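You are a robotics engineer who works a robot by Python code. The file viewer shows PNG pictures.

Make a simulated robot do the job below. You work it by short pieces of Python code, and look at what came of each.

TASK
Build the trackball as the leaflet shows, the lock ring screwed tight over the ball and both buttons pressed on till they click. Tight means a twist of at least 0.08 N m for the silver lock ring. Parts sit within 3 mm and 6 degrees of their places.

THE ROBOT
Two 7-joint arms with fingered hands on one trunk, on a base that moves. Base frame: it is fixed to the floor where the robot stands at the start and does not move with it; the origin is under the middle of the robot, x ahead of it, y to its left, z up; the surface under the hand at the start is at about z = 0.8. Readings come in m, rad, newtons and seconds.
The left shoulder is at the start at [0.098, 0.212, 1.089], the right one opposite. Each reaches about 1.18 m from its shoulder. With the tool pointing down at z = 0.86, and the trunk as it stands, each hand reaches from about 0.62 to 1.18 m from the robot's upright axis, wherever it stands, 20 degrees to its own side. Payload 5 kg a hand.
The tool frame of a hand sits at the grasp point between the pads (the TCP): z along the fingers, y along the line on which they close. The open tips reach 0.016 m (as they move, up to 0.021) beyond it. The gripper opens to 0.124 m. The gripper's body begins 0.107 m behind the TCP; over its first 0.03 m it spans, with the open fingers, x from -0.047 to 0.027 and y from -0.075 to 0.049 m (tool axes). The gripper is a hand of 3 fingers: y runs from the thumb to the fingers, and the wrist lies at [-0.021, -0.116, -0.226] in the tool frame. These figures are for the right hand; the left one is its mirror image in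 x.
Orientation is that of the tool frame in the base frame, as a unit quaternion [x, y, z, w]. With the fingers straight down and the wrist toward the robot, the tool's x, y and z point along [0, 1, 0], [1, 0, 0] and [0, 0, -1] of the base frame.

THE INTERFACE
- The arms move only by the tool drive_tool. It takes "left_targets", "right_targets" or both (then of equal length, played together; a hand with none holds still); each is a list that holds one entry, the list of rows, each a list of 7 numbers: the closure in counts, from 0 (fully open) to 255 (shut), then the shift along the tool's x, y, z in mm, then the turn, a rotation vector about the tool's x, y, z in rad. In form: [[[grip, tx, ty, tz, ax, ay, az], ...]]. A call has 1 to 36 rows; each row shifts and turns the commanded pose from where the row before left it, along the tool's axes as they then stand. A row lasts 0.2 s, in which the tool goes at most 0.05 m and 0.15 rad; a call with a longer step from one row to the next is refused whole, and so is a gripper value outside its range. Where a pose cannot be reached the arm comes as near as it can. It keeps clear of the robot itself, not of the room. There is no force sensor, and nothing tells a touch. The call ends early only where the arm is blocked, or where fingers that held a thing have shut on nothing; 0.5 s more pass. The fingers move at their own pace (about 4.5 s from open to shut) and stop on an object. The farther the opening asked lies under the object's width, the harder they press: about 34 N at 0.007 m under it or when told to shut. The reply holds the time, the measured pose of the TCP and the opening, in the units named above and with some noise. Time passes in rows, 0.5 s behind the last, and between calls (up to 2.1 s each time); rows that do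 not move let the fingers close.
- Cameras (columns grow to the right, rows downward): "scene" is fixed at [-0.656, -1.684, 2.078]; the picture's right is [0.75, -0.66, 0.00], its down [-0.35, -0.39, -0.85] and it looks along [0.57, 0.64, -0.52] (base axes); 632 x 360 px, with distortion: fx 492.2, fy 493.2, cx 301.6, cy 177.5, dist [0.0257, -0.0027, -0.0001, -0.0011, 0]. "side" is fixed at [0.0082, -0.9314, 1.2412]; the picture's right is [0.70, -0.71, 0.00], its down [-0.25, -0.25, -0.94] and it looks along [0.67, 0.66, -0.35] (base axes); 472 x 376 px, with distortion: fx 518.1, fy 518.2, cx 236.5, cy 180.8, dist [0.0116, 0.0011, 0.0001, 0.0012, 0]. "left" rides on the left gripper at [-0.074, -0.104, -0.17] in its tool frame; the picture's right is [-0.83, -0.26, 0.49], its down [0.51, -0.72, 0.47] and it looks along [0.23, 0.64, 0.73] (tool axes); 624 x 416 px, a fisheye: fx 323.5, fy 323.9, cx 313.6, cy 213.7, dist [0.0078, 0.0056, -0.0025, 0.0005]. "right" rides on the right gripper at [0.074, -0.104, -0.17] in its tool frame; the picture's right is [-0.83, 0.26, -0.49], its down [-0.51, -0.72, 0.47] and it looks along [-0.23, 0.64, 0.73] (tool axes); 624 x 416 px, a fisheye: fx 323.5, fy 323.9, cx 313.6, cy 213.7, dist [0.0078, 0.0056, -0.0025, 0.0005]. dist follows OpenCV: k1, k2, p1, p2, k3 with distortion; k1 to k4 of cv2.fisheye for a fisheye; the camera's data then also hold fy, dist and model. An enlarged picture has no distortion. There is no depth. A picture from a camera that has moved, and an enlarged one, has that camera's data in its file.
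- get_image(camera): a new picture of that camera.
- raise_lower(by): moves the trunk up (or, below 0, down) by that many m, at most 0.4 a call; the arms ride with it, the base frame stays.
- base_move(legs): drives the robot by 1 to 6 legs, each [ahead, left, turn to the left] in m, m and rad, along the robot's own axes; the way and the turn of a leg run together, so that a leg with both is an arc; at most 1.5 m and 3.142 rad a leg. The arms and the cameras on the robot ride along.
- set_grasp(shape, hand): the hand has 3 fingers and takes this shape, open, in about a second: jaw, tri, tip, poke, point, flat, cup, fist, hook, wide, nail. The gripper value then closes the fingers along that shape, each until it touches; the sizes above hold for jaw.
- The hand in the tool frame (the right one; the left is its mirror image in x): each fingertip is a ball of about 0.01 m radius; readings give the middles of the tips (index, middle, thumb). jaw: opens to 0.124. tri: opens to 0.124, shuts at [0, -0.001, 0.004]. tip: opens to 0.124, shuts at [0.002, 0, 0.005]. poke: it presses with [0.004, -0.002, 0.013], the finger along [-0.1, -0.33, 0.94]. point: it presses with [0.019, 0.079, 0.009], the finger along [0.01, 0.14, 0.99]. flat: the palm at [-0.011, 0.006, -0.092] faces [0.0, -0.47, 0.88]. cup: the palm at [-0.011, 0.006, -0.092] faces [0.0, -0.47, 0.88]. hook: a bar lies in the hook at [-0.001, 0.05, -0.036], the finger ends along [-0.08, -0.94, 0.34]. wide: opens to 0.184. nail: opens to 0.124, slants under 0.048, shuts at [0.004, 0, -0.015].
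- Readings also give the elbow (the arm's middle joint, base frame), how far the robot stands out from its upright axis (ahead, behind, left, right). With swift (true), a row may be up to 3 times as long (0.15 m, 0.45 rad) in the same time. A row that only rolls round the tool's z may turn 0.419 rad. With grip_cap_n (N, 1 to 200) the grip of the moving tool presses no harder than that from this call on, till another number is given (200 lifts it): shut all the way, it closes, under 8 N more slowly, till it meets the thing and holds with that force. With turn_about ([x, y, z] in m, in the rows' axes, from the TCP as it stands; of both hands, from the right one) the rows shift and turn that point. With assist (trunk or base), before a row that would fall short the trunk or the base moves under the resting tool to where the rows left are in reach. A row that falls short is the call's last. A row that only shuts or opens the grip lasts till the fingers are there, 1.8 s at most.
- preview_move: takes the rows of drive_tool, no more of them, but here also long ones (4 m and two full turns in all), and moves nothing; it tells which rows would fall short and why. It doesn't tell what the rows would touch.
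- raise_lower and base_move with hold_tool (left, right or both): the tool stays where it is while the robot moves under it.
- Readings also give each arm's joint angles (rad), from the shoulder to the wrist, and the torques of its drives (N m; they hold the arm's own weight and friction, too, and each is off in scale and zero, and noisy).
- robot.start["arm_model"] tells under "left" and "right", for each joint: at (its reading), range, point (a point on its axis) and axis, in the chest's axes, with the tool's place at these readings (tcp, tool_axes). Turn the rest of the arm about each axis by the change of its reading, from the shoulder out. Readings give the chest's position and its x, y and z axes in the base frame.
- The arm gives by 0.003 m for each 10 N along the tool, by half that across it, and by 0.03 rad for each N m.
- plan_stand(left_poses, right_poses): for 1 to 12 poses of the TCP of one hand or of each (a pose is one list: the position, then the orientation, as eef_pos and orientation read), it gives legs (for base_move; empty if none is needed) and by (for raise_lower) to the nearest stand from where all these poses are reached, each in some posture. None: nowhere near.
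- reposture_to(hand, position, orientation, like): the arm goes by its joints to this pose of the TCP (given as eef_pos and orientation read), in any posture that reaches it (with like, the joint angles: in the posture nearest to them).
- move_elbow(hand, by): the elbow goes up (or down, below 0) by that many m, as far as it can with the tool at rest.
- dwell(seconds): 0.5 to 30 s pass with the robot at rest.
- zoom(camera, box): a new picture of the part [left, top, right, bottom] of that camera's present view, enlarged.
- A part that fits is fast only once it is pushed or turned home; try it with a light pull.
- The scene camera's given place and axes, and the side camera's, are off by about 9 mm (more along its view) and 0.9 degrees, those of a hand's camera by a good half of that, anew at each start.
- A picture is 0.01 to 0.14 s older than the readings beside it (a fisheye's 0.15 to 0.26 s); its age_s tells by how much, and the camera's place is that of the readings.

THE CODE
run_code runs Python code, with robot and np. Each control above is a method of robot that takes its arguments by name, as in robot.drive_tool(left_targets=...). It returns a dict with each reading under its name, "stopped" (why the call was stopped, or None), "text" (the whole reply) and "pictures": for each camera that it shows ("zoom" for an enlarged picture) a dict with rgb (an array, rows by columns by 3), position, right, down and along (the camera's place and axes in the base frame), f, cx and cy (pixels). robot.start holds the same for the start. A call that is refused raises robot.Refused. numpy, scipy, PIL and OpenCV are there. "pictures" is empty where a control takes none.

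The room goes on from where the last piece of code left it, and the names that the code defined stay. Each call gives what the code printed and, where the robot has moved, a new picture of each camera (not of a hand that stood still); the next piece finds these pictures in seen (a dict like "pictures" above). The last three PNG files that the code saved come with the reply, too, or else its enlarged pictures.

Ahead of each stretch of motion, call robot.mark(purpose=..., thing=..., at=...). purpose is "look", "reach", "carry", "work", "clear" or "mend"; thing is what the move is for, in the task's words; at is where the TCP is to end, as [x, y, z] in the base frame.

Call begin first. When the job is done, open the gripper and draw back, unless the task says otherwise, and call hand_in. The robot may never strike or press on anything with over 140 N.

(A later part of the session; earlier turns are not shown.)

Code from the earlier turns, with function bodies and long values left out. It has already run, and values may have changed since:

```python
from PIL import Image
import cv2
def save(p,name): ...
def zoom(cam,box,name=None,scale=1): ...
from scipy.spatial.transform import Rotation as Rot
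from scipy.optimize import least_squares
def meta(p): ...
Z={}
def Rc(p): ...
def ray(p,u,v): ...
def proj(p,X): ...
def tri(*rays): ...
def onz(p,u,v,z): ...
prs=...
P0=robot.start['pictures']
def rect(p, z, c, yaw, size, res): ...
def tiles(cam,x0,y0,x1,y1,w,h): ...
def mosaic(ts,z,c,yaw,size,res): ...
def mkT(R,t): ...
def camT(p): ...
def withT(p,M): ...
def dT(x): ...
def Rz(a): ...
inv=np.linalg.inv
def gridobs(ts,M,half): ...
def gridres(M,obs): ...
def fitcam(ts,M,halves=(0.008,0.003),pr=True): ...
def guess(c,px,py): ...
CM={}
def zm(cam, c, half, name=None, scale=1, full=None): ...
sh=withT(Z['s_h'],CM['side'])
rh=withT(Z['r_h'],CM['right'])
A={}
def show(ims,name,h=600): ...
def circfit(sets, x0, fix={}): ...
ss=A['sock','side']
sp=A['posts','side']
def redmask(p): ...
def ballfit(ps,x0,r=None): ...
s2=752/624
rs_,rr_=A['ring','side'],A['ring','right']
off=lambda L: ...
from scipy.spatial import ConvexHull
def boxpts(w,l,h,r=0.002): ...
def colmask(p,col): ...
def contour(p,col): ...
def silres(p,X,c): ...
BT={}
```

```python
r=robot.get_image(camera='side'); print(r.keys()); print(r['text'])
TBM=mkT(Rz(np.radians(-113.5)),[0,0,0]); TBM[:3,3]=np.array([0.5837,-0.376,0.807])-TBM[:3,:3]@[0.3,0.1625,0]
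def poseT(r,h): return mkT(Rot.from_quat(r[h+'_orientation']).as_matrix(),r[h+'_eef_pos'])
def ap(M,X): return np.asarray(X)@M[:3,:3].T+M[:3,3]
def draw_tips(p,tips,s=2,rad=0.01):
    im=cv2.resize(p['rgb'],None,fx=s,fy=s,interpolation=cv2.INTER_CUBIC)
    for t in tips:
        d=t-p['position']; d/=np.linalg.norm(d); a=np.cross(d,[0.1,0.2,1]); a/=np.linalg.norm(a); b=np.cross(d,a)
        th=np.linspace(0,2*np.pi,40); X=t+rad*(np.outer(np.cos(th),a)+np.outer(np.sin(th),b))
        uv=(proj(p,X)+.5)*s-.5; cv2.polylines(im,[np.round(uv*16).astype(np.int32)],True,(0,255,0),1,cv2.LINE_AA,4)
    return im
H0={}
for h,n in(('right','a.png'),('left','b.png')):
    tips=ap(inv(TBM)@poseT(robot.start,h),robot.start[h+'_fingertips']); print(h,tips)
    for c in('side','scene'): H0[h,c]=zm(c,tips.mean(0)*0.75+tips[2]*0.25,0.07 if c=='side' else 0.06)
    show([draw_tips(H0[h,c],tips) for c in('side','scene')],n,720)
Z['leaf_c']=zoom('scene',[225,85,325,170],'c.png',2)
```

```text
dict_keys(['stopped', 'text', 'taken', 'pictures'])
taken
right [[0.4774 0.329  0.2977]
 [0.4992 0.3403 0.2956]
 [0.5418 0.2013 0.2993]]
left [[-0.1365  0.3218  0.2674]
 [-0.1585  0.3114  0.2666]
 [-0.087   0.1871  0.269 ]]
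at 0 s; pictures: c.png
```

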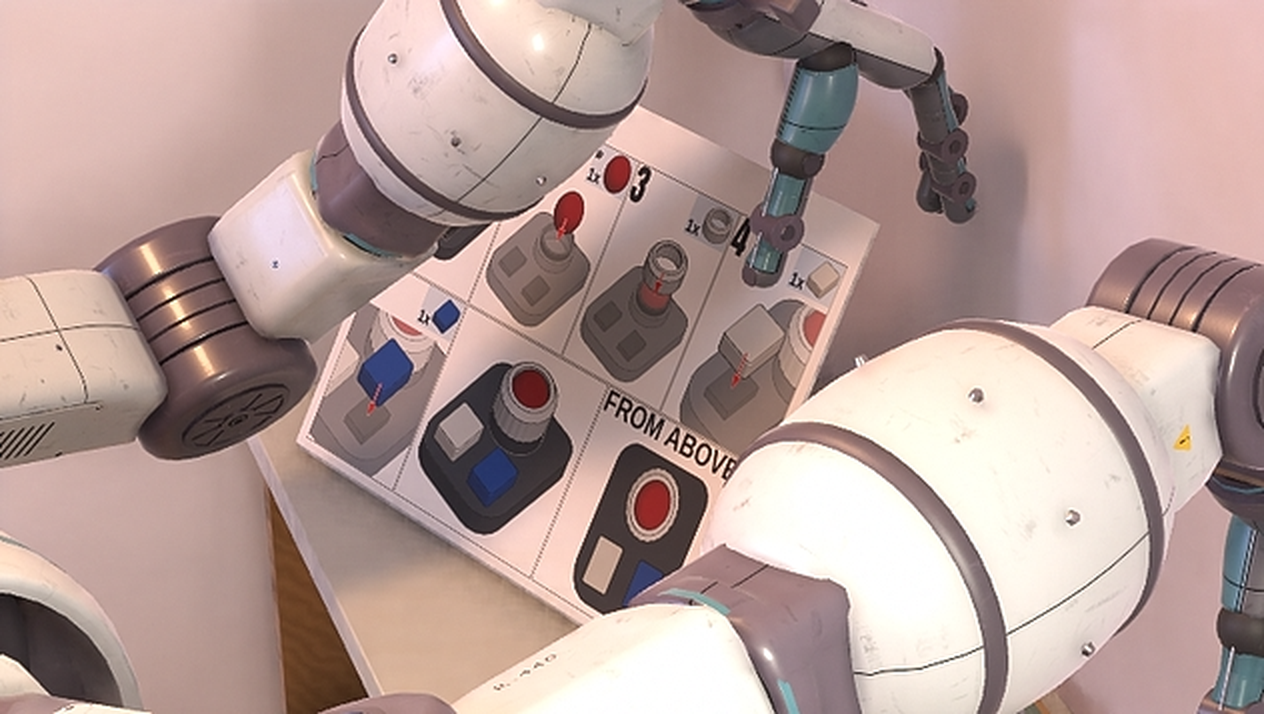

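View /workdir/runs/start0/a.png

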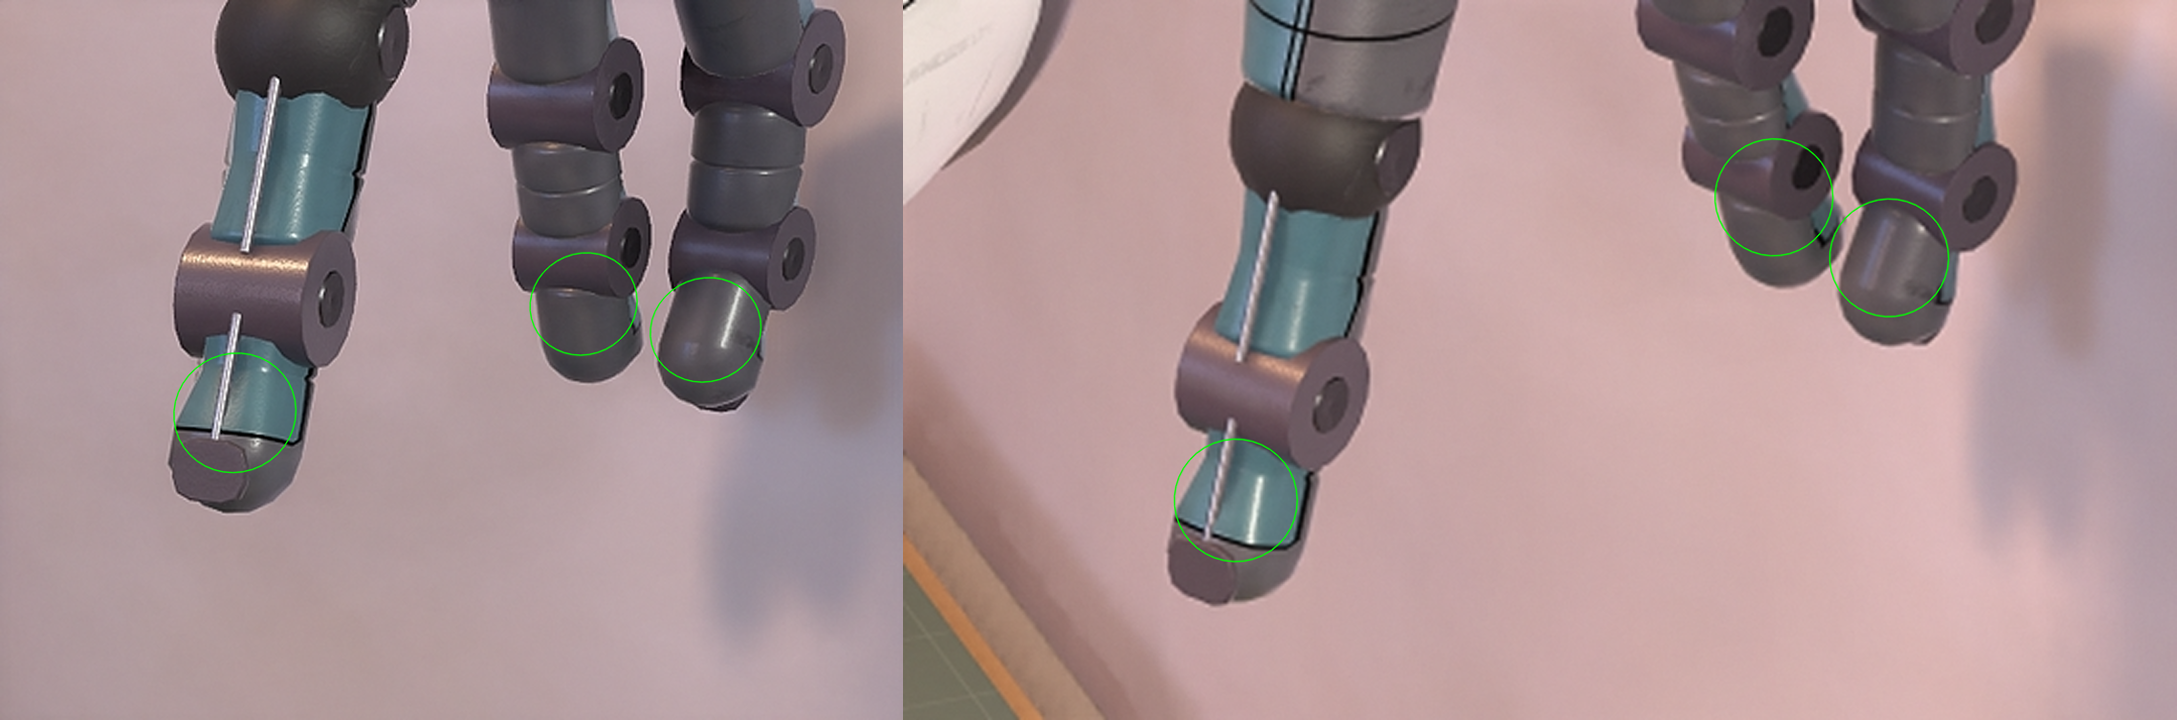

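View /workdir/runs/start0/b.png

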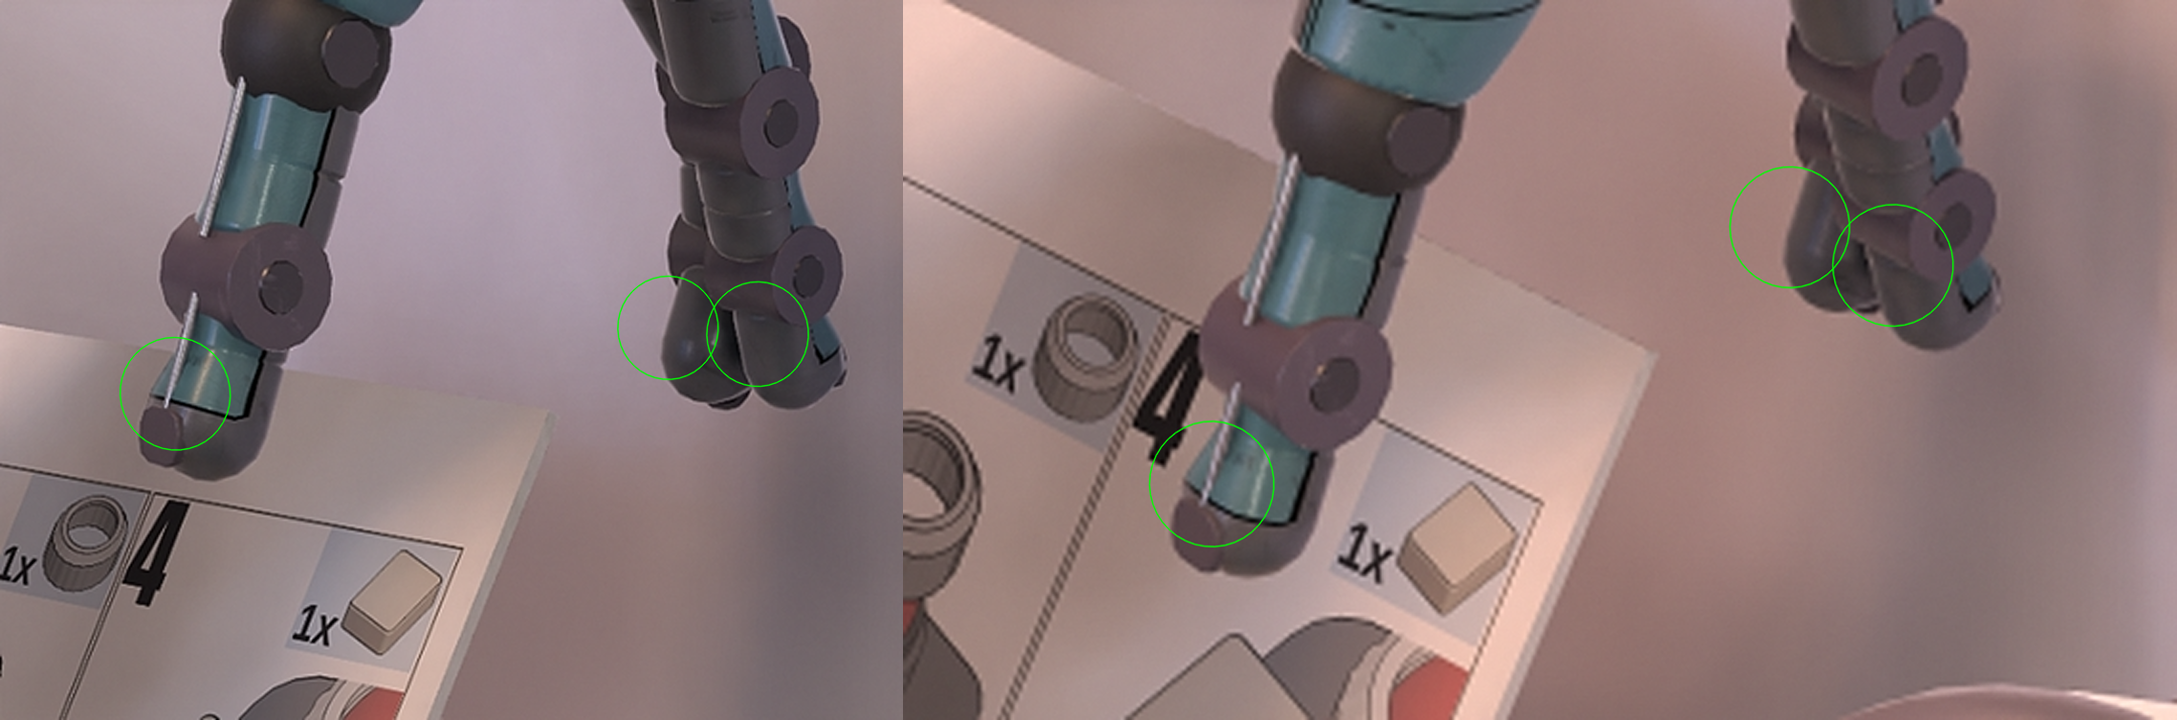

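```python
picks={('right','side'):[(590,332),(709,354),(237,452)],('right','scene'):[(1783,232),(1892,288),(1238,540)],('left','side'):[(712,353),(793,358),(210,424)],('left','scene'):[(1843,254),(1935,292),(1247,514)]}
TIPOBS=[]
for (h,c),L in picks.items():
    p=H0[h,c]; s=720/p['rgb'].shape[0]
    for (u,v),t in zip(L,ap(poseT(robot.start,h),robot.start[h+'_fingertips'])):
        TIPOBS.append((t,*ray(p,(u-(903 if c=='scene' else 0)+.5)/s-.5,(v+.5)/s-.5)))
def tbm(x):
    M=mkT(Rz(x[3]),[0,0,0]); M[:3,3]=x[:3]-M[:3,:3]@[0.3,0.1625,0]; return M
for sc in (False,True):
    f=lambda x: np.concatenate([np.cross(ap(inv(tbm(x)),t)/(x[4] if sc else 1)-o,d) for t,o,d in TIPOBS])*1e3
    s=least_squares(f,[0.584,-0.376,0.807,-1.98,1]); print(s.x,np.degrees(s.x[3]),np.sqrt(np.mean(s.fun**2)))
    if not sc: XB=s.x[:4]
TBM=tbm(XB)
ps=withT(P0['side'],CM['side']); pc=withT(Z['leaf_c'],CM['scene'])
print('leaf top right',tri(ray(ps,224,66),ray(pc,880/2,225/2)))
print('leaf bottom left',tri(ray(ps,93,145),ray(pc,297/2,442/2)))
print('leaf bottom right',onz(ps,179,182,-0.01), 'foot',onz(ps,237,165,-0.01))
print('robot in mat',ap(inv(TBM),[0,0,0]))
AM=robot.start['arm_model']
def chestT(r): return mkT(np.array(r['chest axes']).T,r['chest position'])
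def fk(h,q,pts=False):
    m=AM[h]; M=np.eye(4); P=[];Ax=[]
    for i in range(7):
        a=np.array(m['axis'][i]);a=a/np.linalg.norm(a);p=np.array(m['point'][i])
        P.append(ap(M,p));Ax.append(M[:3,:3]@a)
        R=Rot.from_rotvec(a*(q[i]-m['at'][i])).as_matrix(); M=M@mkT(R,p-R@p)
    E=M@mkT(np.array(m['tool_axes']).T,m['tcp'])
    return (E,np.array(P),np.array(Ax)) if pts else E
def ik(h,E,q0,C):
    lo,hi=np.array(AM[h]['range']).T; Ec=inv(C)@E
    def f(q):
        F=fk(h,q); return np.r_[(F[:3,3]-Ec[:3,3])*100,Rot.from_matrix(F[:3,:3]@Ec[:3,:3].T).as_rotvec()*30,(q-q0)*0.1]
    s=least_squares(f,np.clip(q0,lo+1e-3,hi-1e-3),bounds=(lo,hi)); return s.x,np.linalg.norm(s.fun[:6])
def down(phi,pos):
    # tool pointing down; phi (deg) = direction of tool y in the mat frame
    a=np.radians(phi); y=np.array([np.cos(a),np.sin(a),0]); z=np.array([0,0,-1.]); return mkT(np.stack([np.cross(y,z),y,z],1),pos)
C=chestT(robot.start)
for h in('left','right'):
    E,P,_=fk(h,np.array(robot.start[h+'_joint angles']),True); print(h,ap(inv(TBM)@C,P))
def rowto(A_,B_,g):
    D=inv(A_)@B_; return [float(g),*map(float,D[:3,3]*1e3),*map(float,Rot.from_matrix(D[:3,:3]).as_rotvec())]
def prev(h,poses,st=None):
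    cur=poseT(st or robot.start,h); rows=[]
    for P in poses: rows.append(rowto(cur,TBM@P,0)); cur=TBM@P
    print(robot.preview_move(**{h+'_targets':[rows]})['text'])
SOCK=np.array([0.2772,0.1522]);BALL=np.array([0.4401,0.1318,0.0261]);RING=np.array([0.5432,0.2081])
q=np.array(robot.start['right_joint angles'])
for nm,phi,pos in [('ball',130,[*BALL[:2],0.03]),('sock',130,[*SOCK,0.06]),('ring',150,[*RING,0.016])]+[('s',a,[*SOCK,0.05]) for a in range(190,-30,-20)]:
    q,e=ik('right',TBM@down(phi,pos),q,C); P=ap(inv(TBM)@C,fk('right',q,True)[1]); print(nm,phi,q.round(2),round(e,3),'elbow',P[3].round(2),'wrist',P[5].round(2))
```

```text
[ 0.583  -0.3736  0.8119 -1.9691  1.    ] -112.82266590819964 5.735359833553803
[ 0.5831 -0.3717  0.8106 -1.9701  1.0033] -112.87938004738777 5.731227009059938
leaf top right (array([-0.1582,  0.2863,  0.2473]), [1.7, 1.7])
leaf bottom left (array([-0.4909, -0.0048, -0.0087]), [0.3, 0.3])
leaf bottom right [-0.1033  0.1473 -0.01  ] foot [-0.1686  0.3216 -0.01  ]
robot in mat [ 0.1818 -0.5197 -0.8119]
left [[ 0.0267 -0.4793  0.277 ]
 [-0.0505 -0.5119  0.277 ]
 [-0.1242 -0.3947  0.2391]
 [-0.2798 -0.1024  0.1766]
 [-0.2302 -0.0036  0.2716]
 [-0.0869  0.1426  0.4913]
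 [-0.0998  0.1731  0.4474]]
right [[ 0.2626 -0.3801  0.277 ]
 [ 0.3397 -0.3476  0.277 ]
 [ 0.4711 -0.3228  0.3293]
 [ 0.7682 -0.2312  0.4587]
 [ 0.7289 -0.0939  0.4886]
 [ 0.5829  0.1665  0.5214]
 [ 0.5702  0.1971  0.4775]]
ball 130 [ 1.14  2.06 -0.88  2.29  1.64 -0.43  0.12] 0.001 elbow [ 0.77 -0.25  0.46] wrist [0.53 0.06 0.26]
sock 130 [ 1.36  1.55 -0.7   2.34  1.25 -1.04  0.57] 0.001 elbow [ 0.76 -0.12  0.27] wrist [0.37 0.08 0.29]
ring 150 [ 1.66  1.85 -1.24  1.87  2.13 -0.85 -0.84] 0.002 elbow [ 0.8  -0.24  0.34] wrist [0.65 0.17 0.24]
s 190 [ 1.82  1.44 -1.17  2.04  2.01 -1.16 -0.84] 0.0 elbow [ 0.74 -0.08  0.26] wrist [0.39 0.19 0.28]
s 170 [ 1.82  1.51 -1.18  2.15  1.82 -1.   -0.44] 0.0 elbow [ 0.75 -0.11  0.27] wrist [0.39 0.15 0.28]
s 150 [ 1.81  1.55 -1.18  2.25  1.53 -0.93  0.06] 0.0 elbow [ 0.76 -0.12  0.27] wrist [0.39 0.11 0.28]
s 130 [ 1.81  1.55 -1.18  2.34  1.23 -1.01  0.58] 0.0 elbow [ 0.76 -0.12  0.27] wrist [0.37 0.08 0.28]
s 110 [ 1.81  1.5  -1.18  2.41  1.02 -1.23  1.04] 0.0 elbow [ 0.75 -0.1   0.27] wrist [0.34 0.05 0.28]
s 90 [ 1.82  1.41 -1.18  2.44  0.91 -1.53  1.41] 0.0 elbow [ 0.73 -0.07  0.25] wrist [0.3  0.04 0.28]
s 70 [ 1.84  1.29 -1.18  2.42  0.9  -1.82  1.74] 0.0 elbow [ 0.69 -0.03  0.23] wrist [0.26 0.04 0.28]
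s 50 [ 2.06  1.2  -1.42  2.37  1.01 -2.01  2.12] 0.001 elbow [0.66 0.01 0.25] wrist [0.22 0.05 0.28]
s 30 [ 2.43  1.11 -1.84  2.28  1.26 -2.01  2.55] 0.001 elbow [0.63 0.03 0.32] wrist [0.19 0.08 0.28]
s 10 [ 2.54  1.02 -1.98  2.18  1.5  -2.01  2.89] 0.0 elbow [0.6  0.05 0.36] wrist [0.17 0.11 0.28]
s -10 [ 2.97  0.76 -2.57  2.04  1.89 -1.65  3.  ] 2.115 elbow [0.52 0.03 0.51] wrist [0.17 0.17 0.28]
at 0 s; pictures: none, as the robot has not moved
```

```python
for c in('side','scene'):
    L=picks['left',c]; L[0],L[1]=L[1],L[0]
TIPOBS=[]
for (h,c),L in picks.items():
    p=H0[h,c]; s=720/p['rgb'].shape[0]
    for (u,v),t in zip(L,ap(poseT(robot.start,h),robot.start[h+'_fingertips'])):
        TIPOBS.append((t,*ray(p,(u-(903 if c=='scene' else 0)+.5)/s-.5,(v+.5)/s-.5)))
for sc in (False,True):
    f=lambda x: np.concatenate([np.cross(ap(inv(tbm(x)),t)/(x[4] if sc else 1)-o,d) for t,o,d in TIPOBS])*1e3
    s=least_squares(f,[0.584,-0.376,0.807,-1.98,1]); print(s.x,np.degrees(s.x[3]),np.sqrt(np.mean(s.fun**2)))
    if not sc: XB=s.x[:4]
TBM=tbm(XB)
prev('right',[down(140,[*BALL[:2],0.1]),down(140,[*BALL[:2],0.03]),down(140,[*SOCK,0.1]),down(140,[*SOCK,0.05]),down(140,[*RING,0.1]),down(140,[*RING,0.016]),down(185,[*SOCK,0.1]),down(185,[*SOCK,0.05]),down(120,[*SOCK,0.05]),down(70,[*SOCK,0.05]),down(40,[*SOCK,0.05]),down(20,[*SOCK,0.05]),down(0,[*SOCK,0.05])])
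WH=BT['white'][:2];BL=BT['blue'][:2];PW=np.array([0.3043,0.2163]);PB=np.array([0.2504,0.2163])
L=[down(2.5,[*WH,0.1]),down(2.5,[*WH,0.016]),down(0,[*PW,0.1]),down(0,[*PW,0.035]),down(26,[*BL,0.1]),down(26,[*BL,0.016]),down(0,[*PB,0.035])]
prev('left',L)
q=np.array(robot.start['left_joint angles'])
for E in L:
    q,e=ik('left',TBM@E,q,C); P=ap(inv(TBM)@C,fk('left',q,True)[1]); print(q.round(2),round(e,3),'elbow',P[3].round(2),'wrist',P[5].round(2))
```

```text
[ 0.5821 -0.3741  0.8122 -1.97    1.    ] -112.87463540431902 0.5582732140947401
[ 0.5821 -0.3747  0.8126 -1.9697  0.9989] -112.85656734026465 0.5539234318575839
every row is in reach
right fingertips at the last pose, as now bent (base frame): [[0.562, -0.418, 0.858], [0.539, -0.409, 0.856], [0.609, -0.283, 0.86]]
every row is in reach
left fingertips at the last pose, as now bent (base frame): [[0.614, -0.41, 0.843], [0.637, -0.42, 0.842], [0.678, -0.282, 0.845]]
[ 1.71 -0.15 -0.63  1.3   1.2  -1.83 -0.81] 0.001 elbow [-0.13 -0.08  0.08] wrist [0.01 0.26 0.33]
[ 1.61 -0.12 -0.67  1.3   1.15 -1.75 -0.88] 0.0 elbow [-0.14 -0.1   0.04] wrist [0.01 0.26 0.24]
[ 1.7  -0.37 -0.74  1.25  1.11 -1.74 -0.7 ] 0.0 elbow [-0.03 -0.07  0.09] wrist [0.19 0.24 0.33]
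[ 1.62 -0.34 -0.78  1.26  1.08 -1.68 -0.75] 0.0 elbow [-0.03 -0.09  0.05] wrist [0.19 0.24 0.26]
[ 1.72 -0.28 -0.68  1.23  0.93 -1.62 -0.46] 0.0 elbow [-0.07 -0.07  0.09] wrist [0.11 0.26 0.33]
[ 1.62 -0.25 -0.73  1.23  0.89 -1.54 -0.51] 0.0 elbow [-0.07 -0.09  0.05] wrist [0.11 0.26 0.24]
[ 1.61 -0.26 -0.75  1.32  1.11 -1.72 -0.77] 0.0 elbow [-0.07 -0.09  0.04] wrist [0.13 0.24 0.26]
at 0 s; pictures: scene, side
```

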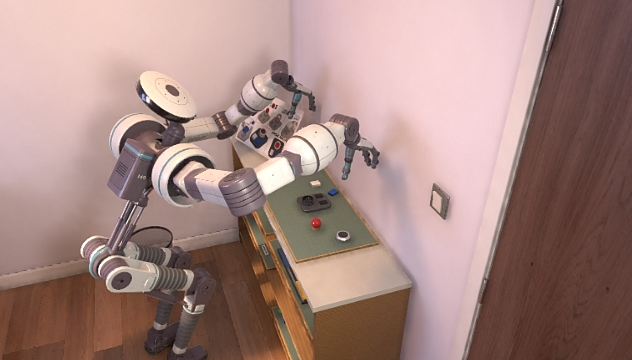

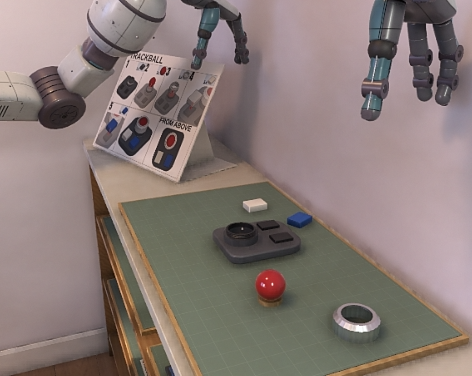

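```python
from scipy.interpolate import PchipInterpolator
from scipy.spatial.transform import Slerp
ST=robot.start
CMD={h:poseT(ST,h) for h in('left','right')}; GR={'left':0,'right':0}
LOG=[]
def gv(w): return float(np.clip(255*(1-w/0.124),0,255))
def desc(M):
    y=M[:3,1]; return f"pos {np.round(M[:3,3]*1e3,1)} phi {np.degrees(np.arctan2(y[1],y[0])):.2f} tilt {np.round(np.degrees(M[:2,2]),2)}"
def rep(h,r=None):
    r=r or ST
    print('t',r['clock'],'stopped',r['stopped']); print(' meas',desc(inv(TBM)@poseT(r,h))); print(' cmd ',desc(inv(TBM)@CMD[h]))
    print(' w',r[h+'_width'],'tips',(np.array(r[h+'_fingertips'])*1e3).round(1).tolist())
    print(' q',np.array(r[h+'_joint angles']),'tau',np.array(r[h+'_joint torques']),'elbow',ap(inv(TBM),r[h+'_elbow']).round(3),'chest',np.array(r['chest position']))
def path(h,way,step=0.03,astep=0.12,nmin=2,start=None):
    P=[inv(TBM)@CMD[h] if start is None else start]+list(way)
    d=[max(np.linalg.norm(b[:3,3]-a[:3,3])/step,Rot.from_matrix(a[:3,:3].T@b[:3,:3]).magnitude()/astep,1e-3) for a,b in zip(P,P[1:])]
    s=np.r_[0,np.cumsum(d)]
    pos=PchipInterpolator(s,[p[:3,3] for p in P]); sl=Slerp(s,Rot.from_matrix([p[:3,:3] for p in P]))
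    n=nmin
    while True:
        v=np.minimum(1,np.minimum(np.arange(1,n+1),np.arange(n,0,-1))/2.5)
        if v.sum()>=s[-1]: break
        n+=1
    t=np.minimum(np.cumsum(v)/v.sum()*s[-1],s[-1])
    return [mkT(sl(x).as_matrix(),pos(x)) for x in t]
def mkrows(h,poses,g):
    cur=CMD[h]; rows=[]
    gs=list(g) if np.ndim(g) else [GR[h] if g is None else g]*len(poses)
    for P,gg in zip(poses,gs):
        B=TBM@P; r=rowto(cur,B,round(gg)); r=[x if abs(x)>1e-7 else 0.0 for x in r]; rows.append(r); cur=B
    return rows,cur,gs[-1]
def play(h,poses,g=None,quiet=False,**kw):
    global ST
    rows,cur,gl=mkrows(h,poses,g)
    ST=robot.drive_tool(**{h+'_targets':[rows]},**kw); CMD[h]=cur; GR[h]=gl; LOG.append((h,cur,{k:v for k,v in ST.items() if k!='pictures'}))
    if not quiet: rep(h)
    if ST['stopped']: print(ST['text'])
    return ST
def go(h,way,g=None,step=0.03,astep=0.12,nmin=2,**kw): return play(h,path(h,way,step,astep,nmin),g,**kw)
def grip(h,g,n=1,**kw): return play(h,[inv(TBM)@CMD[h]]*n,g,**kw)
def mark(p,t,at): robot.mark(purpose=p,thing=t,at=[float(x) for x in ap(TBM,at)])
def hold(phi,obj,off):
    # tool pose that puts the tool-frame point off at obj
    M=down(phi,[0,0,0]); M[:3,3]=np.array(obj)-M[:3,:3]@np.array(off); return M
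def up(M,dz):
    M=M.copy(); M[2,3]+=dz; return M
HE={h:inv(poseT(ST,h))@TBM@CM[h] for h in('left','right')}
HEOBS=[(h,poseT(ST,h),CM[h]) for h in('left','right')]
Gb=hold(122,BALL,[-0.0035,0.001,0.008])
mark('reach','ball',Gb[:3,3])
r=go('right',[up(Gb,0.09),up(Gb,0.045)],gv(0.062),step=0.035)
print(r['text'])
```

```text
t 2.5 stopped None
 meas pos [434.9 128.4  75.6] phi 121.80 tilt [-0.11  0.03]
 cmd  pos [437.7 129.1  79.1] phi 122.00 tilt [0. 0.]
 w 0.0611 tips [[8.3, 39.8, 5.1], [-14.5, 41.4, 5.4], [-0.1, -41.0, 2.9]]
 q [ 1.285  2.082 -0.876  2.34   1.529 -0.565  0.377] tau [ 4.77 26.92 17.82 -4.51 -0.07  1.18 -0.37] elbow [ 0.777 -0.28   0.459] chest [ 0.0811 -0.0005  1.1006]
clock: 2.5
left_eef_pos: [0.8321, -0.0305, 1.0779]
left_orientation: [0.707, 0.707, 0.0, 0.001]
left_width: 0.1239
left_shape: jaw
left_fingertips: [[-0.0086, 0.0716, 0.0035], [0.0157, 0.0709, 0.0043], [-0.0003, -0.0716, 0.0017]]
left_joint angles: [1.929, 0.157, -0.682, 1.611, 0.56, -2.011, 0.766]
left_joint torques: [46.97, -1.79, 10.88, 4.33, -0.94, 0.88, 0.43]
left_elbow: [0.5625, 0.2648, 0.9927]
right_eef_pos: [0.4983, -0.4851, 0.8878]
right_orientation: [0.65, 0.76, 0.001, 0.0]
right_width: 0.0611
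right_shape: jaw
right_fingertips: [[0.0083, 0.0398, 0.0051], [-0.0145, 0.0414, 0.0054], [-0.0001, -0.041, 0.0029]]
right_joint angles: [1.285, 2.082, -0.876, 2.34, 1.529, -0.565, 0.377]
right_joint torques: [4.77, 26.92, 17.82, -4.51, -0.07, 1.18, -0.37]
right_elbow: [-0.011, -0.6411, 1.271]
right joints allow a turn about the tool's z of: [1.396, -2.443]
trunk travel left (down, up): [-0.278, 0.286]
robot x, y, heading: [0.0011, 0.0007, -0.002]
stands out: [0.927, 0.297, 0.349, 0.73]
chest position: [0.0811, -0.0005, 1.1006]
chest axes: [[0.8088, -0.0001, -0.5881], [0.0, 1.0, -0.0001], [0.5881, 0.0, 0.8088]]
at 3 s; pictures: scene, right, side
```

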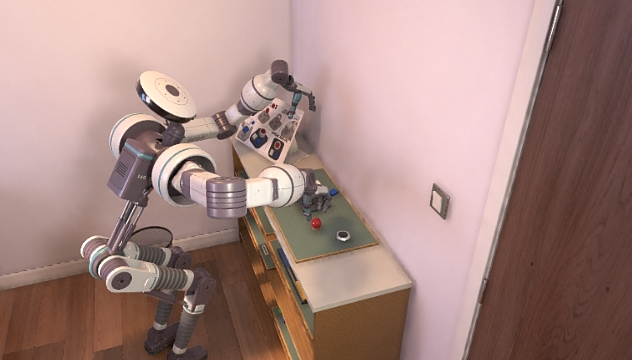

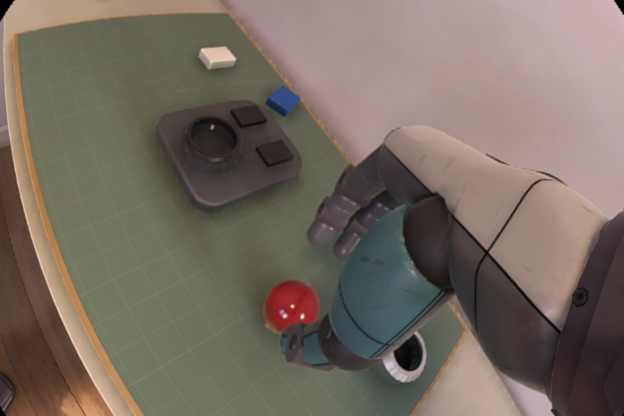

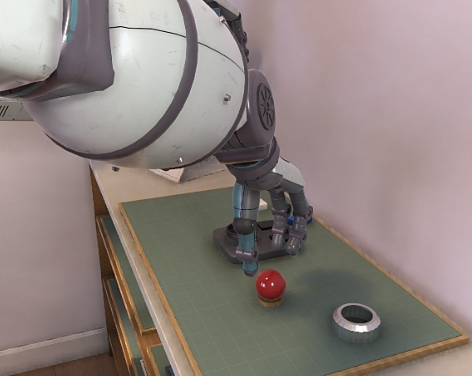

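```python
def locate(h,pr=True,add=True):
    if h=='right': boxes=[[20,20,170,170],[150,20,300,170],[20,150,170,300],[150,150,300,300],[60,266,210,416],[190,266,340,416],[280,60,430,210],[330,300,446,416]]
    else: boxes=[[624-b[2],b[1],624-b[0],b[3]] for b in [[20,20,170,170],[150,20,300,170],[20,150,170,300],[150,150,300,300],[60,266,210,416],[190,266,340,416],[280,60,430,210],[330,300,446,416]]]
    ts=[zoom(h,b) for b in boxes]
    M,obs=fitcam(ts,inv(TBM)@poseT(ST,h)@HE[h],(0.007,0.003),pr)
    CM[h]=M
    if add: HEOBS.append((h,poseT(ST,h),M))
    E=M@inv(HE[h])
    if pr: print(' cam ',desc(E)); print(' read',desc(inv(TBM)@poseT(ST,h)))
    # the picture's own camera data give a fresh reading
    N=inv(poseT(robot.start,h))@camT(P0[h]); 
    if pr: print(' pic ',desc(inv(TBM)@camT(ts[-1])@inv(N)))
    return E
E=locate('right')
def tipview(h,E=None,cams=('side','scene'),half=0.05,name='a.png',c=None):
    E=inv(TBM)@poseT(ST,h) if E is None else E
    tips=ap(E,ST[h+'_fingertips']); print('tips',(tips*1e3).round(1).tolist())
    ps=[zm(k,E[:3,3]-[0,0,0.01] if c is None else c,half) for k in cams]
    show([draw_tips(p,tips) for p in ps],name,620); return ps
ps=tipview('right')
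```

```text
grid n 446 med err mm 0.10105803703935184 inl 0.9641255605381166
 cam  pos [435.5 129.5  75.9] phi 121.90 tilt [-0.15 -0.07]
 read pos [434.9 128.4  75.6] phi 121.80 tilt [-0.11  0.03]
 pic  pos [435.6 128.3  74.2] phi 121.92 tilt [-0.1 -0. ]
tips [[406.8, 157.9, 70.6], [425.4, 171.2, 70.2], [456.5, 93.6, 72.6]]
at 3 s; pictures: a.png
```

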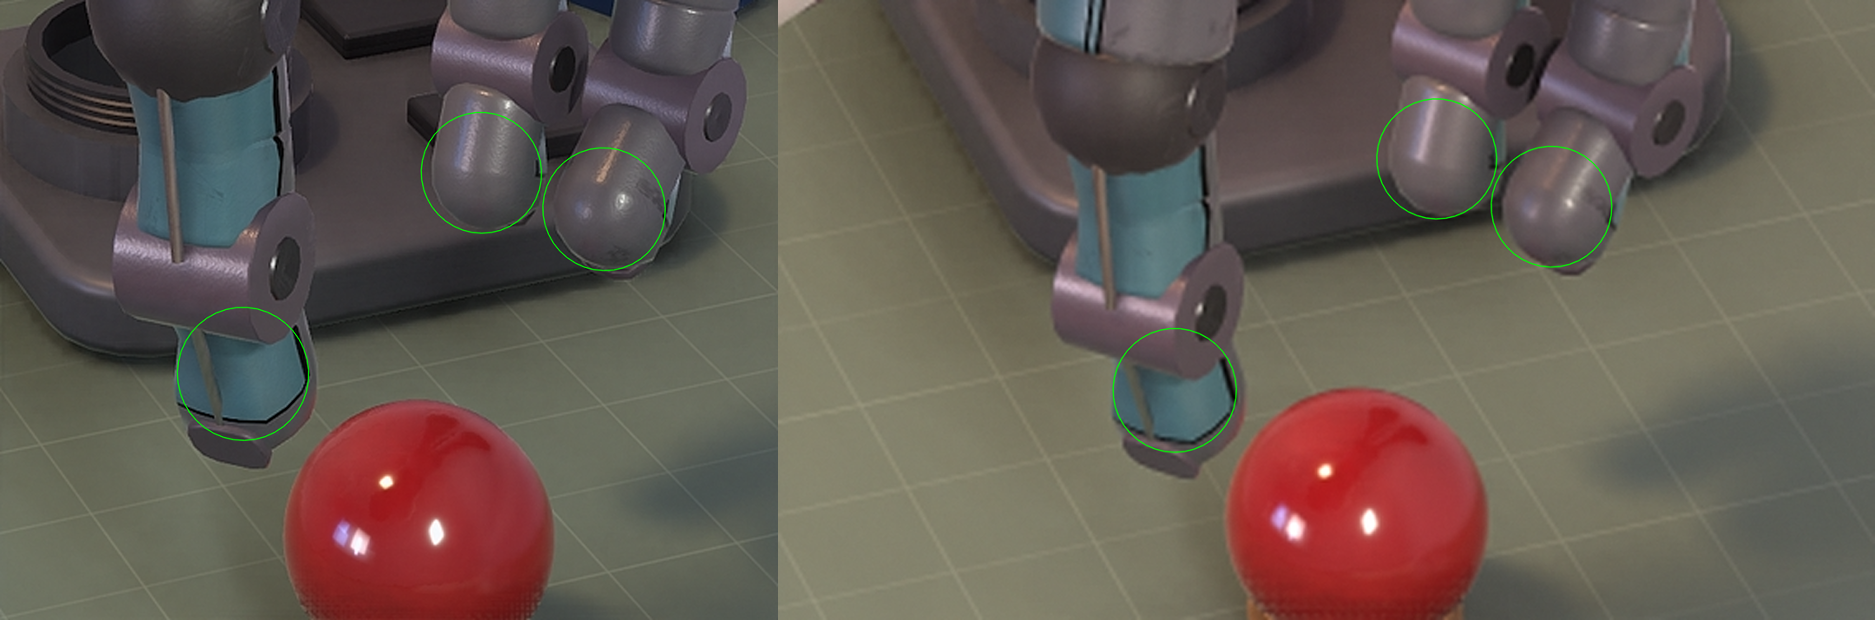

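```python
def rebase(h,E=None):
    p=poseT(ST,h)[:3,3]
    if E is not None: p=0.5*(p+ap(TBM,E[:3,3]))
    CMD[h]=CMD[h].copy(); CMD[h][:3,3]=p
rebase('right',E)
Gb=hold(122,BALL,[-0.003,0.001,0.007])
go('right',[Gb],None,step=0.02)
grip('right',gv(0.028),grip_cap_n=8)
E=locate('right')
ps=tipview('right')
```

```text
t 3.8 stopped None
 meas pos [440.5 127.1  35.9] phi 121.80 tilt [-0.11  0.03]
 cmd  pos [438.1 129.4  33.1] phi 122.00 tilt [0. 0.]
 w 0.0611 tips [[8.3, 39.8, 5.1], [-14.5, 41.4, 5.4], [-0.1, -41.0, 2.9]]
 q [ 1.255  2.051 -0.944  2.339  1.391 -0.508  0.452] tau [ 5.45 26.42 17.31 -2.96 -0.13  1.18 -0.3 ] elbow [ 0.782 -0.265  0.447] chest [ 0.0812 -0.0006  1.1006]
t 5.3 stopped None
 meas pos [440.3 127.2  36.1] phi 121.80 tilt [-0.11  0.03]
 cmd  pos [438.1 129.4  33.1] phi 122.00 tilt [0. 0.]
 w 0.0366 tips [[8.4, 26.8, 4.5], [-15.6, 28.5, 5.3], [-0.2, -28.7, 3.1]]
 q [ 1.257  2.051 -0.944  2.339  1.391 -0.508  0.452] tau [ 4.36 27.25 17.   -3.49 -0.04  0.93 -0.24] elbow [ 0.782 -0.265  0.447] chest [ 0.0813 -0.0005  1.1006]
grid n 380 med err mm 0.09912637174247507 inl 0.9710526315789474
 cam  pos [438.5 129.   36. ] phi 121.86 tilt [-0.13  0.02]
 read pos [440.3 127.2  36.1] phi 121.80 tilt [-0.11  0.03]
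 pic  pos [438.  129.2  36. ] phi 121.93 tilt [-0.09  0.1 ]
tips [[419.1, 145.6, 31.6], [438.6, 159.7, 30.8], [455.6, 103.0, 33.0]]
at 5 s; pictures: scene, right, side, a.png
```

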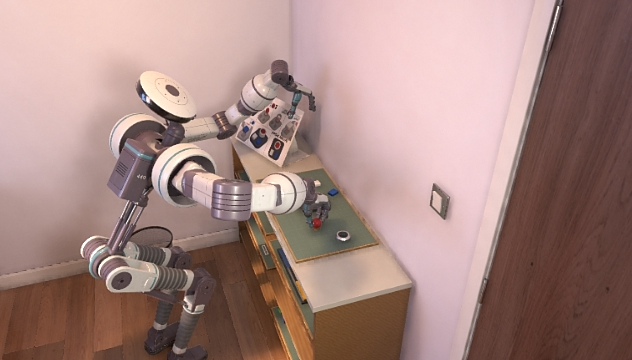

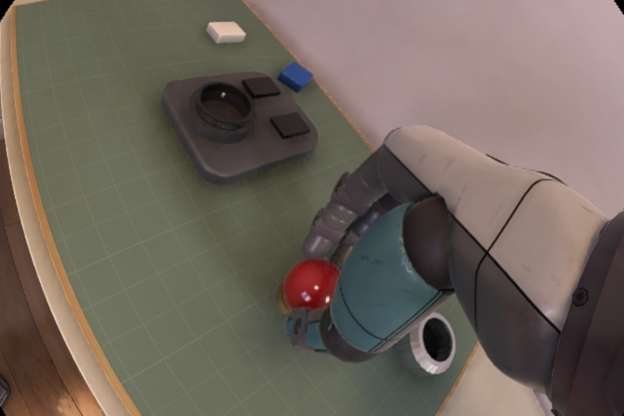

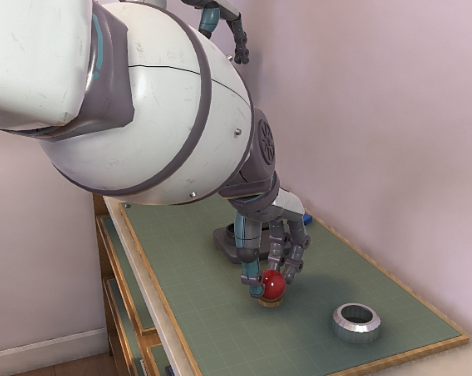

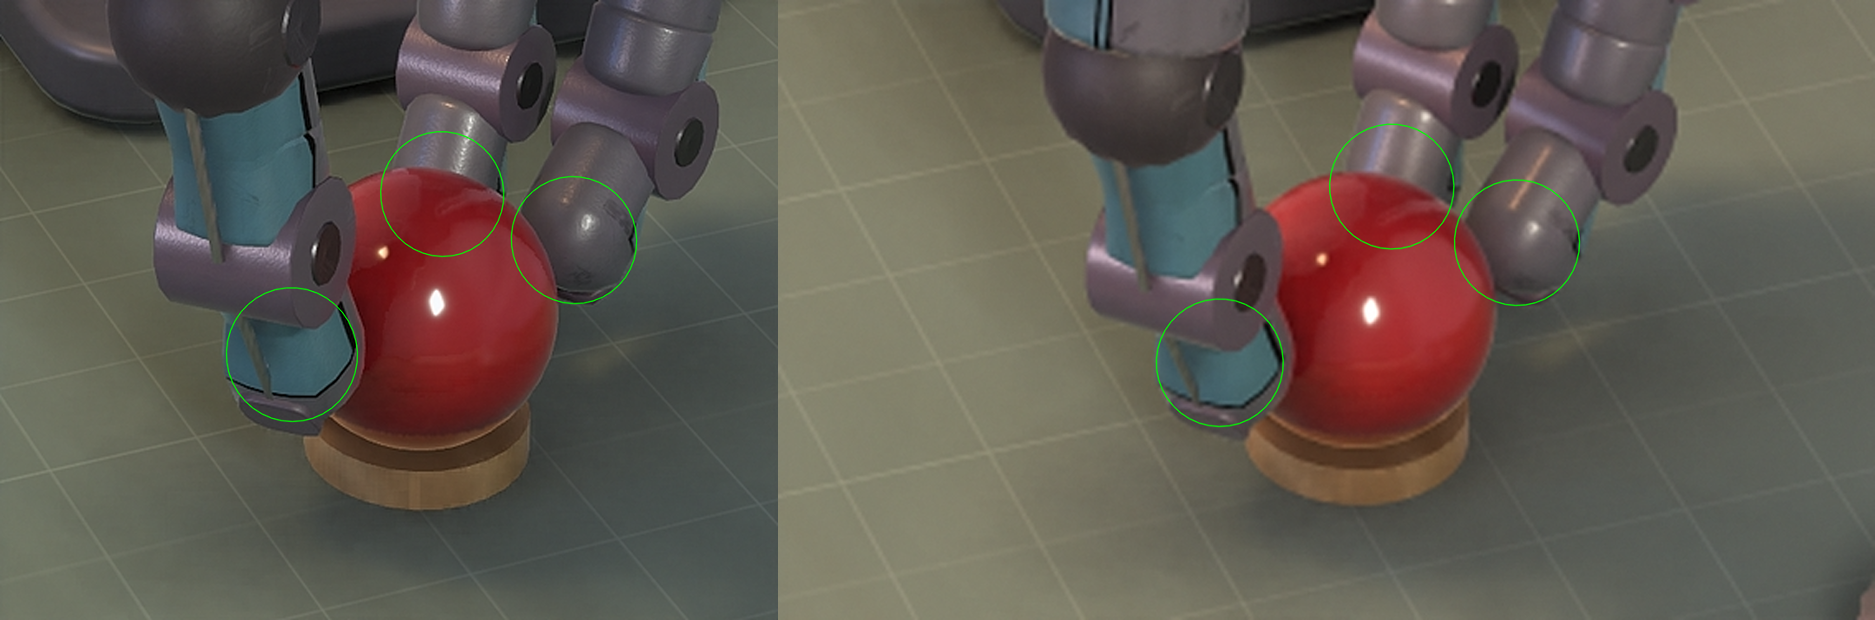

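```python
bx,e=ballfit(ps+[zm('right',BALL,0.035)],[*BALL,0.0213],0.0213); print(bx,e)
boff=ap(inv(E),bx[:3]); print('ball in tool',boff)
def rebase(h,E):
    CMD[h]=CMD[h].copy(); CMD[h][:3,3]=ap(TBM,E[:3,3])
rebase('right',E)
Pb=hold(122,[*SOCK,0.0393],boff)
mark('carry','ball',up(Pb,0.005)[:3,3])
cur=inv(TBM)@CMD['right']
w1=up(cur,0.035); w2=up(Pb,0.05); w2[0,3]+=0.06
go('right',[w1,w2,up(Pb,0.03)],None,step=0.028)
E=locate('right')
ps=tipview('right',E,c=ap(E,boff)-[0,0,0.01])
bx,e=ballfit(ps+[zm('right',ap(E,boff),0.035)],[*ap(E,boff),0.0213],0.0213); print(bx,e,ap(inv(E),bx[:3]))
```

```text
[0.435  0.1345 0.0223 0.0213] 1.0881459711112196
ball in tool [0.     0.0064 0.0137]
t 7.5 stopped None
 meas pos [284.4 147.7  82.4] phi 121.63 tilt [-0.11  0.03]
 cmd  pos [280.6 146.8  83. ] phi 122.00 tilt [0. 0.]
 w 0.036 tips [[8.4, 26.8, 4.5], [-15.6, 26.7, 5.1], [-0.2, -28.7, 3.1]]
 q [ 1.096  1.566 -0.379  2.384  1.21  -1.131  0.747] tau [14.24 28.05 18.82 -0.94 -0.77  1.33 -0.22] elbow [ 0.766 -0.125  0.28 ] chest [ 0.0815 -0.0006  1.1005]
grid n 376 med err mm 0.08457704799304244 inl 0.9521276595744681
 cam  pos [287.4 149.2  85.6] phi 121.76 tilt [-0.13 -0.05]
 read pos [284.4 147.7  82.4] phi 121.63 tilt [-0.11  0.03]
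 pic  pos [282.4 149.   82.6] phi 121.85 tilt [-0.07 -0.1 ]
tips [[266.1, 167.6, 81.2], [286.6, 180.2, 80.5], [302.7, 124.9, 82.5]]
[0.2831 0.1526 0.0716 0.0213] 1.266772127756794 [0.0019 0.0051 0.0141]
at 8 s; pictures: scene, right, side, a.png
```

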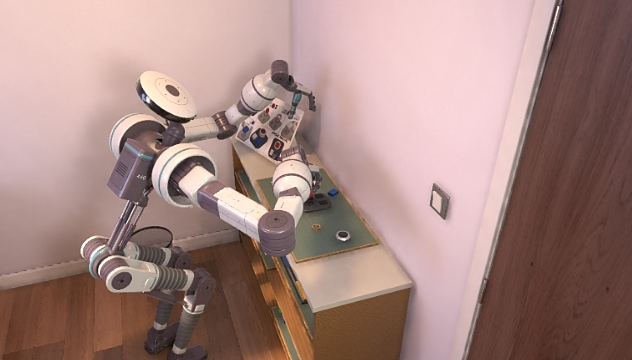

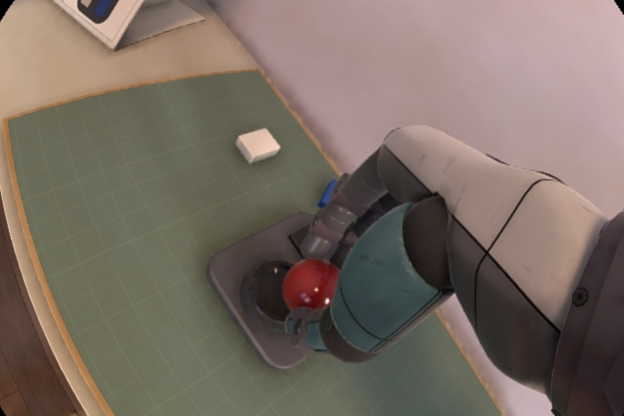

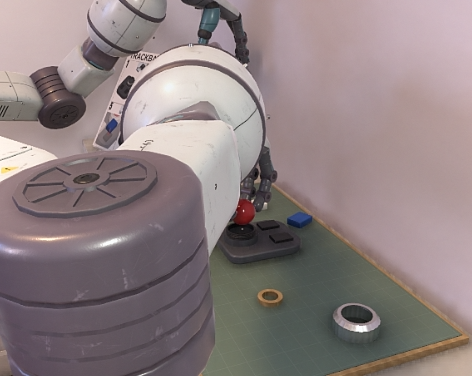

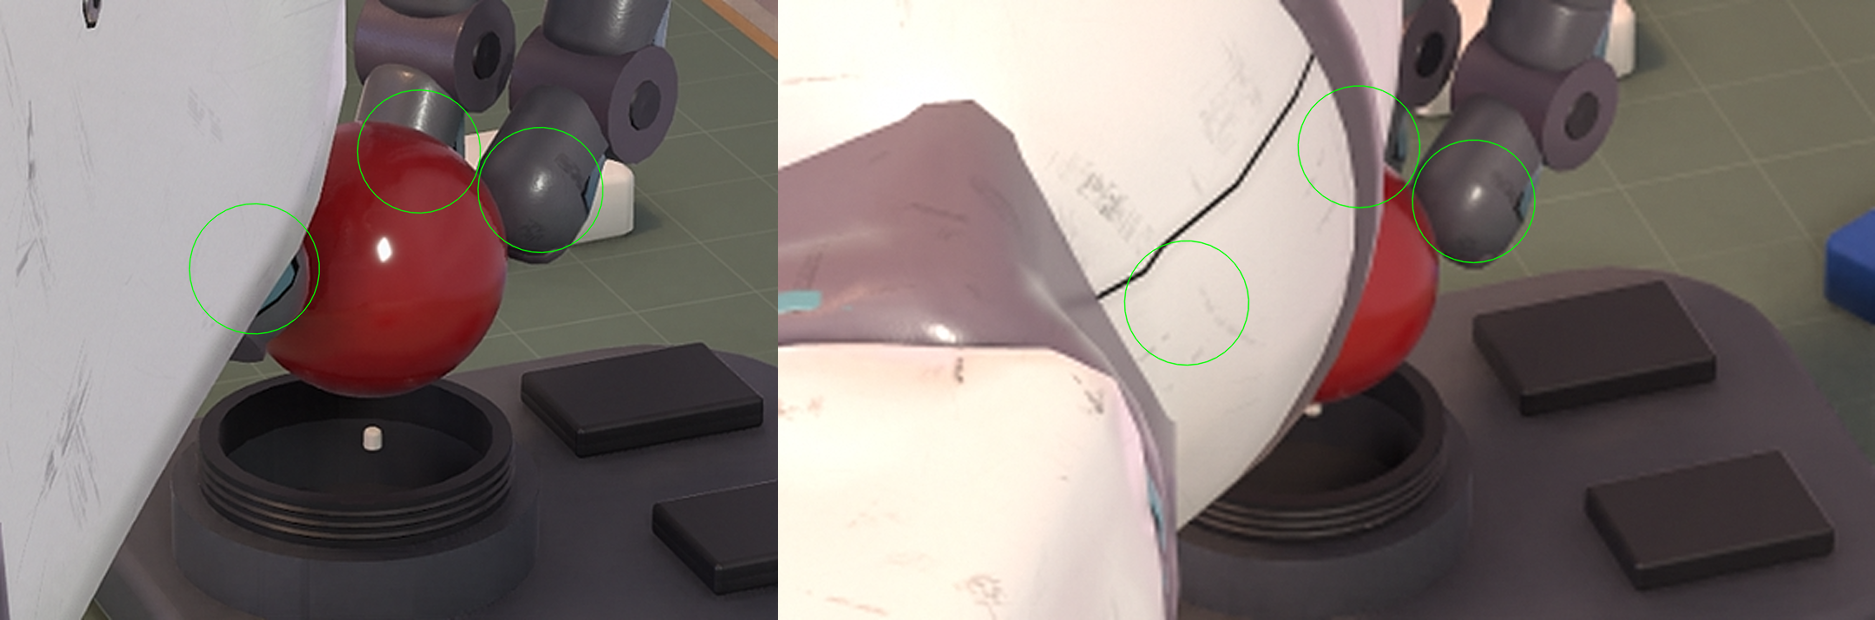

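```python
E=locate('right',add=False)
E=locate('right',add=False)
def ballfit(ps,x0,r=0.0213):
    rs=[]
    for p in ps:
        c=redmask(p); hull=cv2.convexHull(c)
        rs+= [ray(p,*uv) for uv in c[::3] if cv2.pointPolygonTest(hull,(float(uv[0]),float(uv[1])),True)<1.2]
    O=np.array([a for a,b in rs]);D=np.array([b for a,b in rs])
    def f(x):
        e=(np.linalg.norm(np.cross(x-O,D),axis=1)-r)*1e3
        return np.where(e>0,e,-0.2*np.sqrt(np.log1p((e/0.2)**2)))
    s=least_squares(f,x0,x_scale=0.01);return s.x,np.median(abs(s.fun))
pb=[zm(c,[0.281,0.151,0.072],0.04) for c in('side','right')]
bx,e=ballfit(pb,[0.283,0.151,0.073]); print(bx,e,ap(inv(E),bx))
show([draw_tips(p,[bx],rad=0.0213) for p in pb],'a.png',620)
```

```text
grid n 376 med err mm 0.08500775432964541 inl 0.949468085106383
 cam  pos [287.4 149.2  85.6] phi 121.76 tilt [-0.13 -0.05]
 read pos [284.4 147.7  82.4] phi 121.63 tilt [-0.11  0.03]
 pic  pos [282.4 149.   82.6] phi 121.85 tilt [-0.07 -0.1 ]
grid n 376 med err mm 0.08598321984633339 inl 0.949468085106383
 cam  pos [287.4 149.2  85.6] phi 121.76 tilt [-0.13 -0.05]
 read pos [284.4 147.7  82.4] phi 121.63 tilt [-0.11  0.03]
 pic  pos [282.4 149.   82.6] phi 121.85 tilt [-0.07 -0.1 ]
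[0.2886 0.1516 0.0738] 0.2659651565275475 [-0.0023  0.0014  0.0118]
at 8 s; pictures: a.png
```

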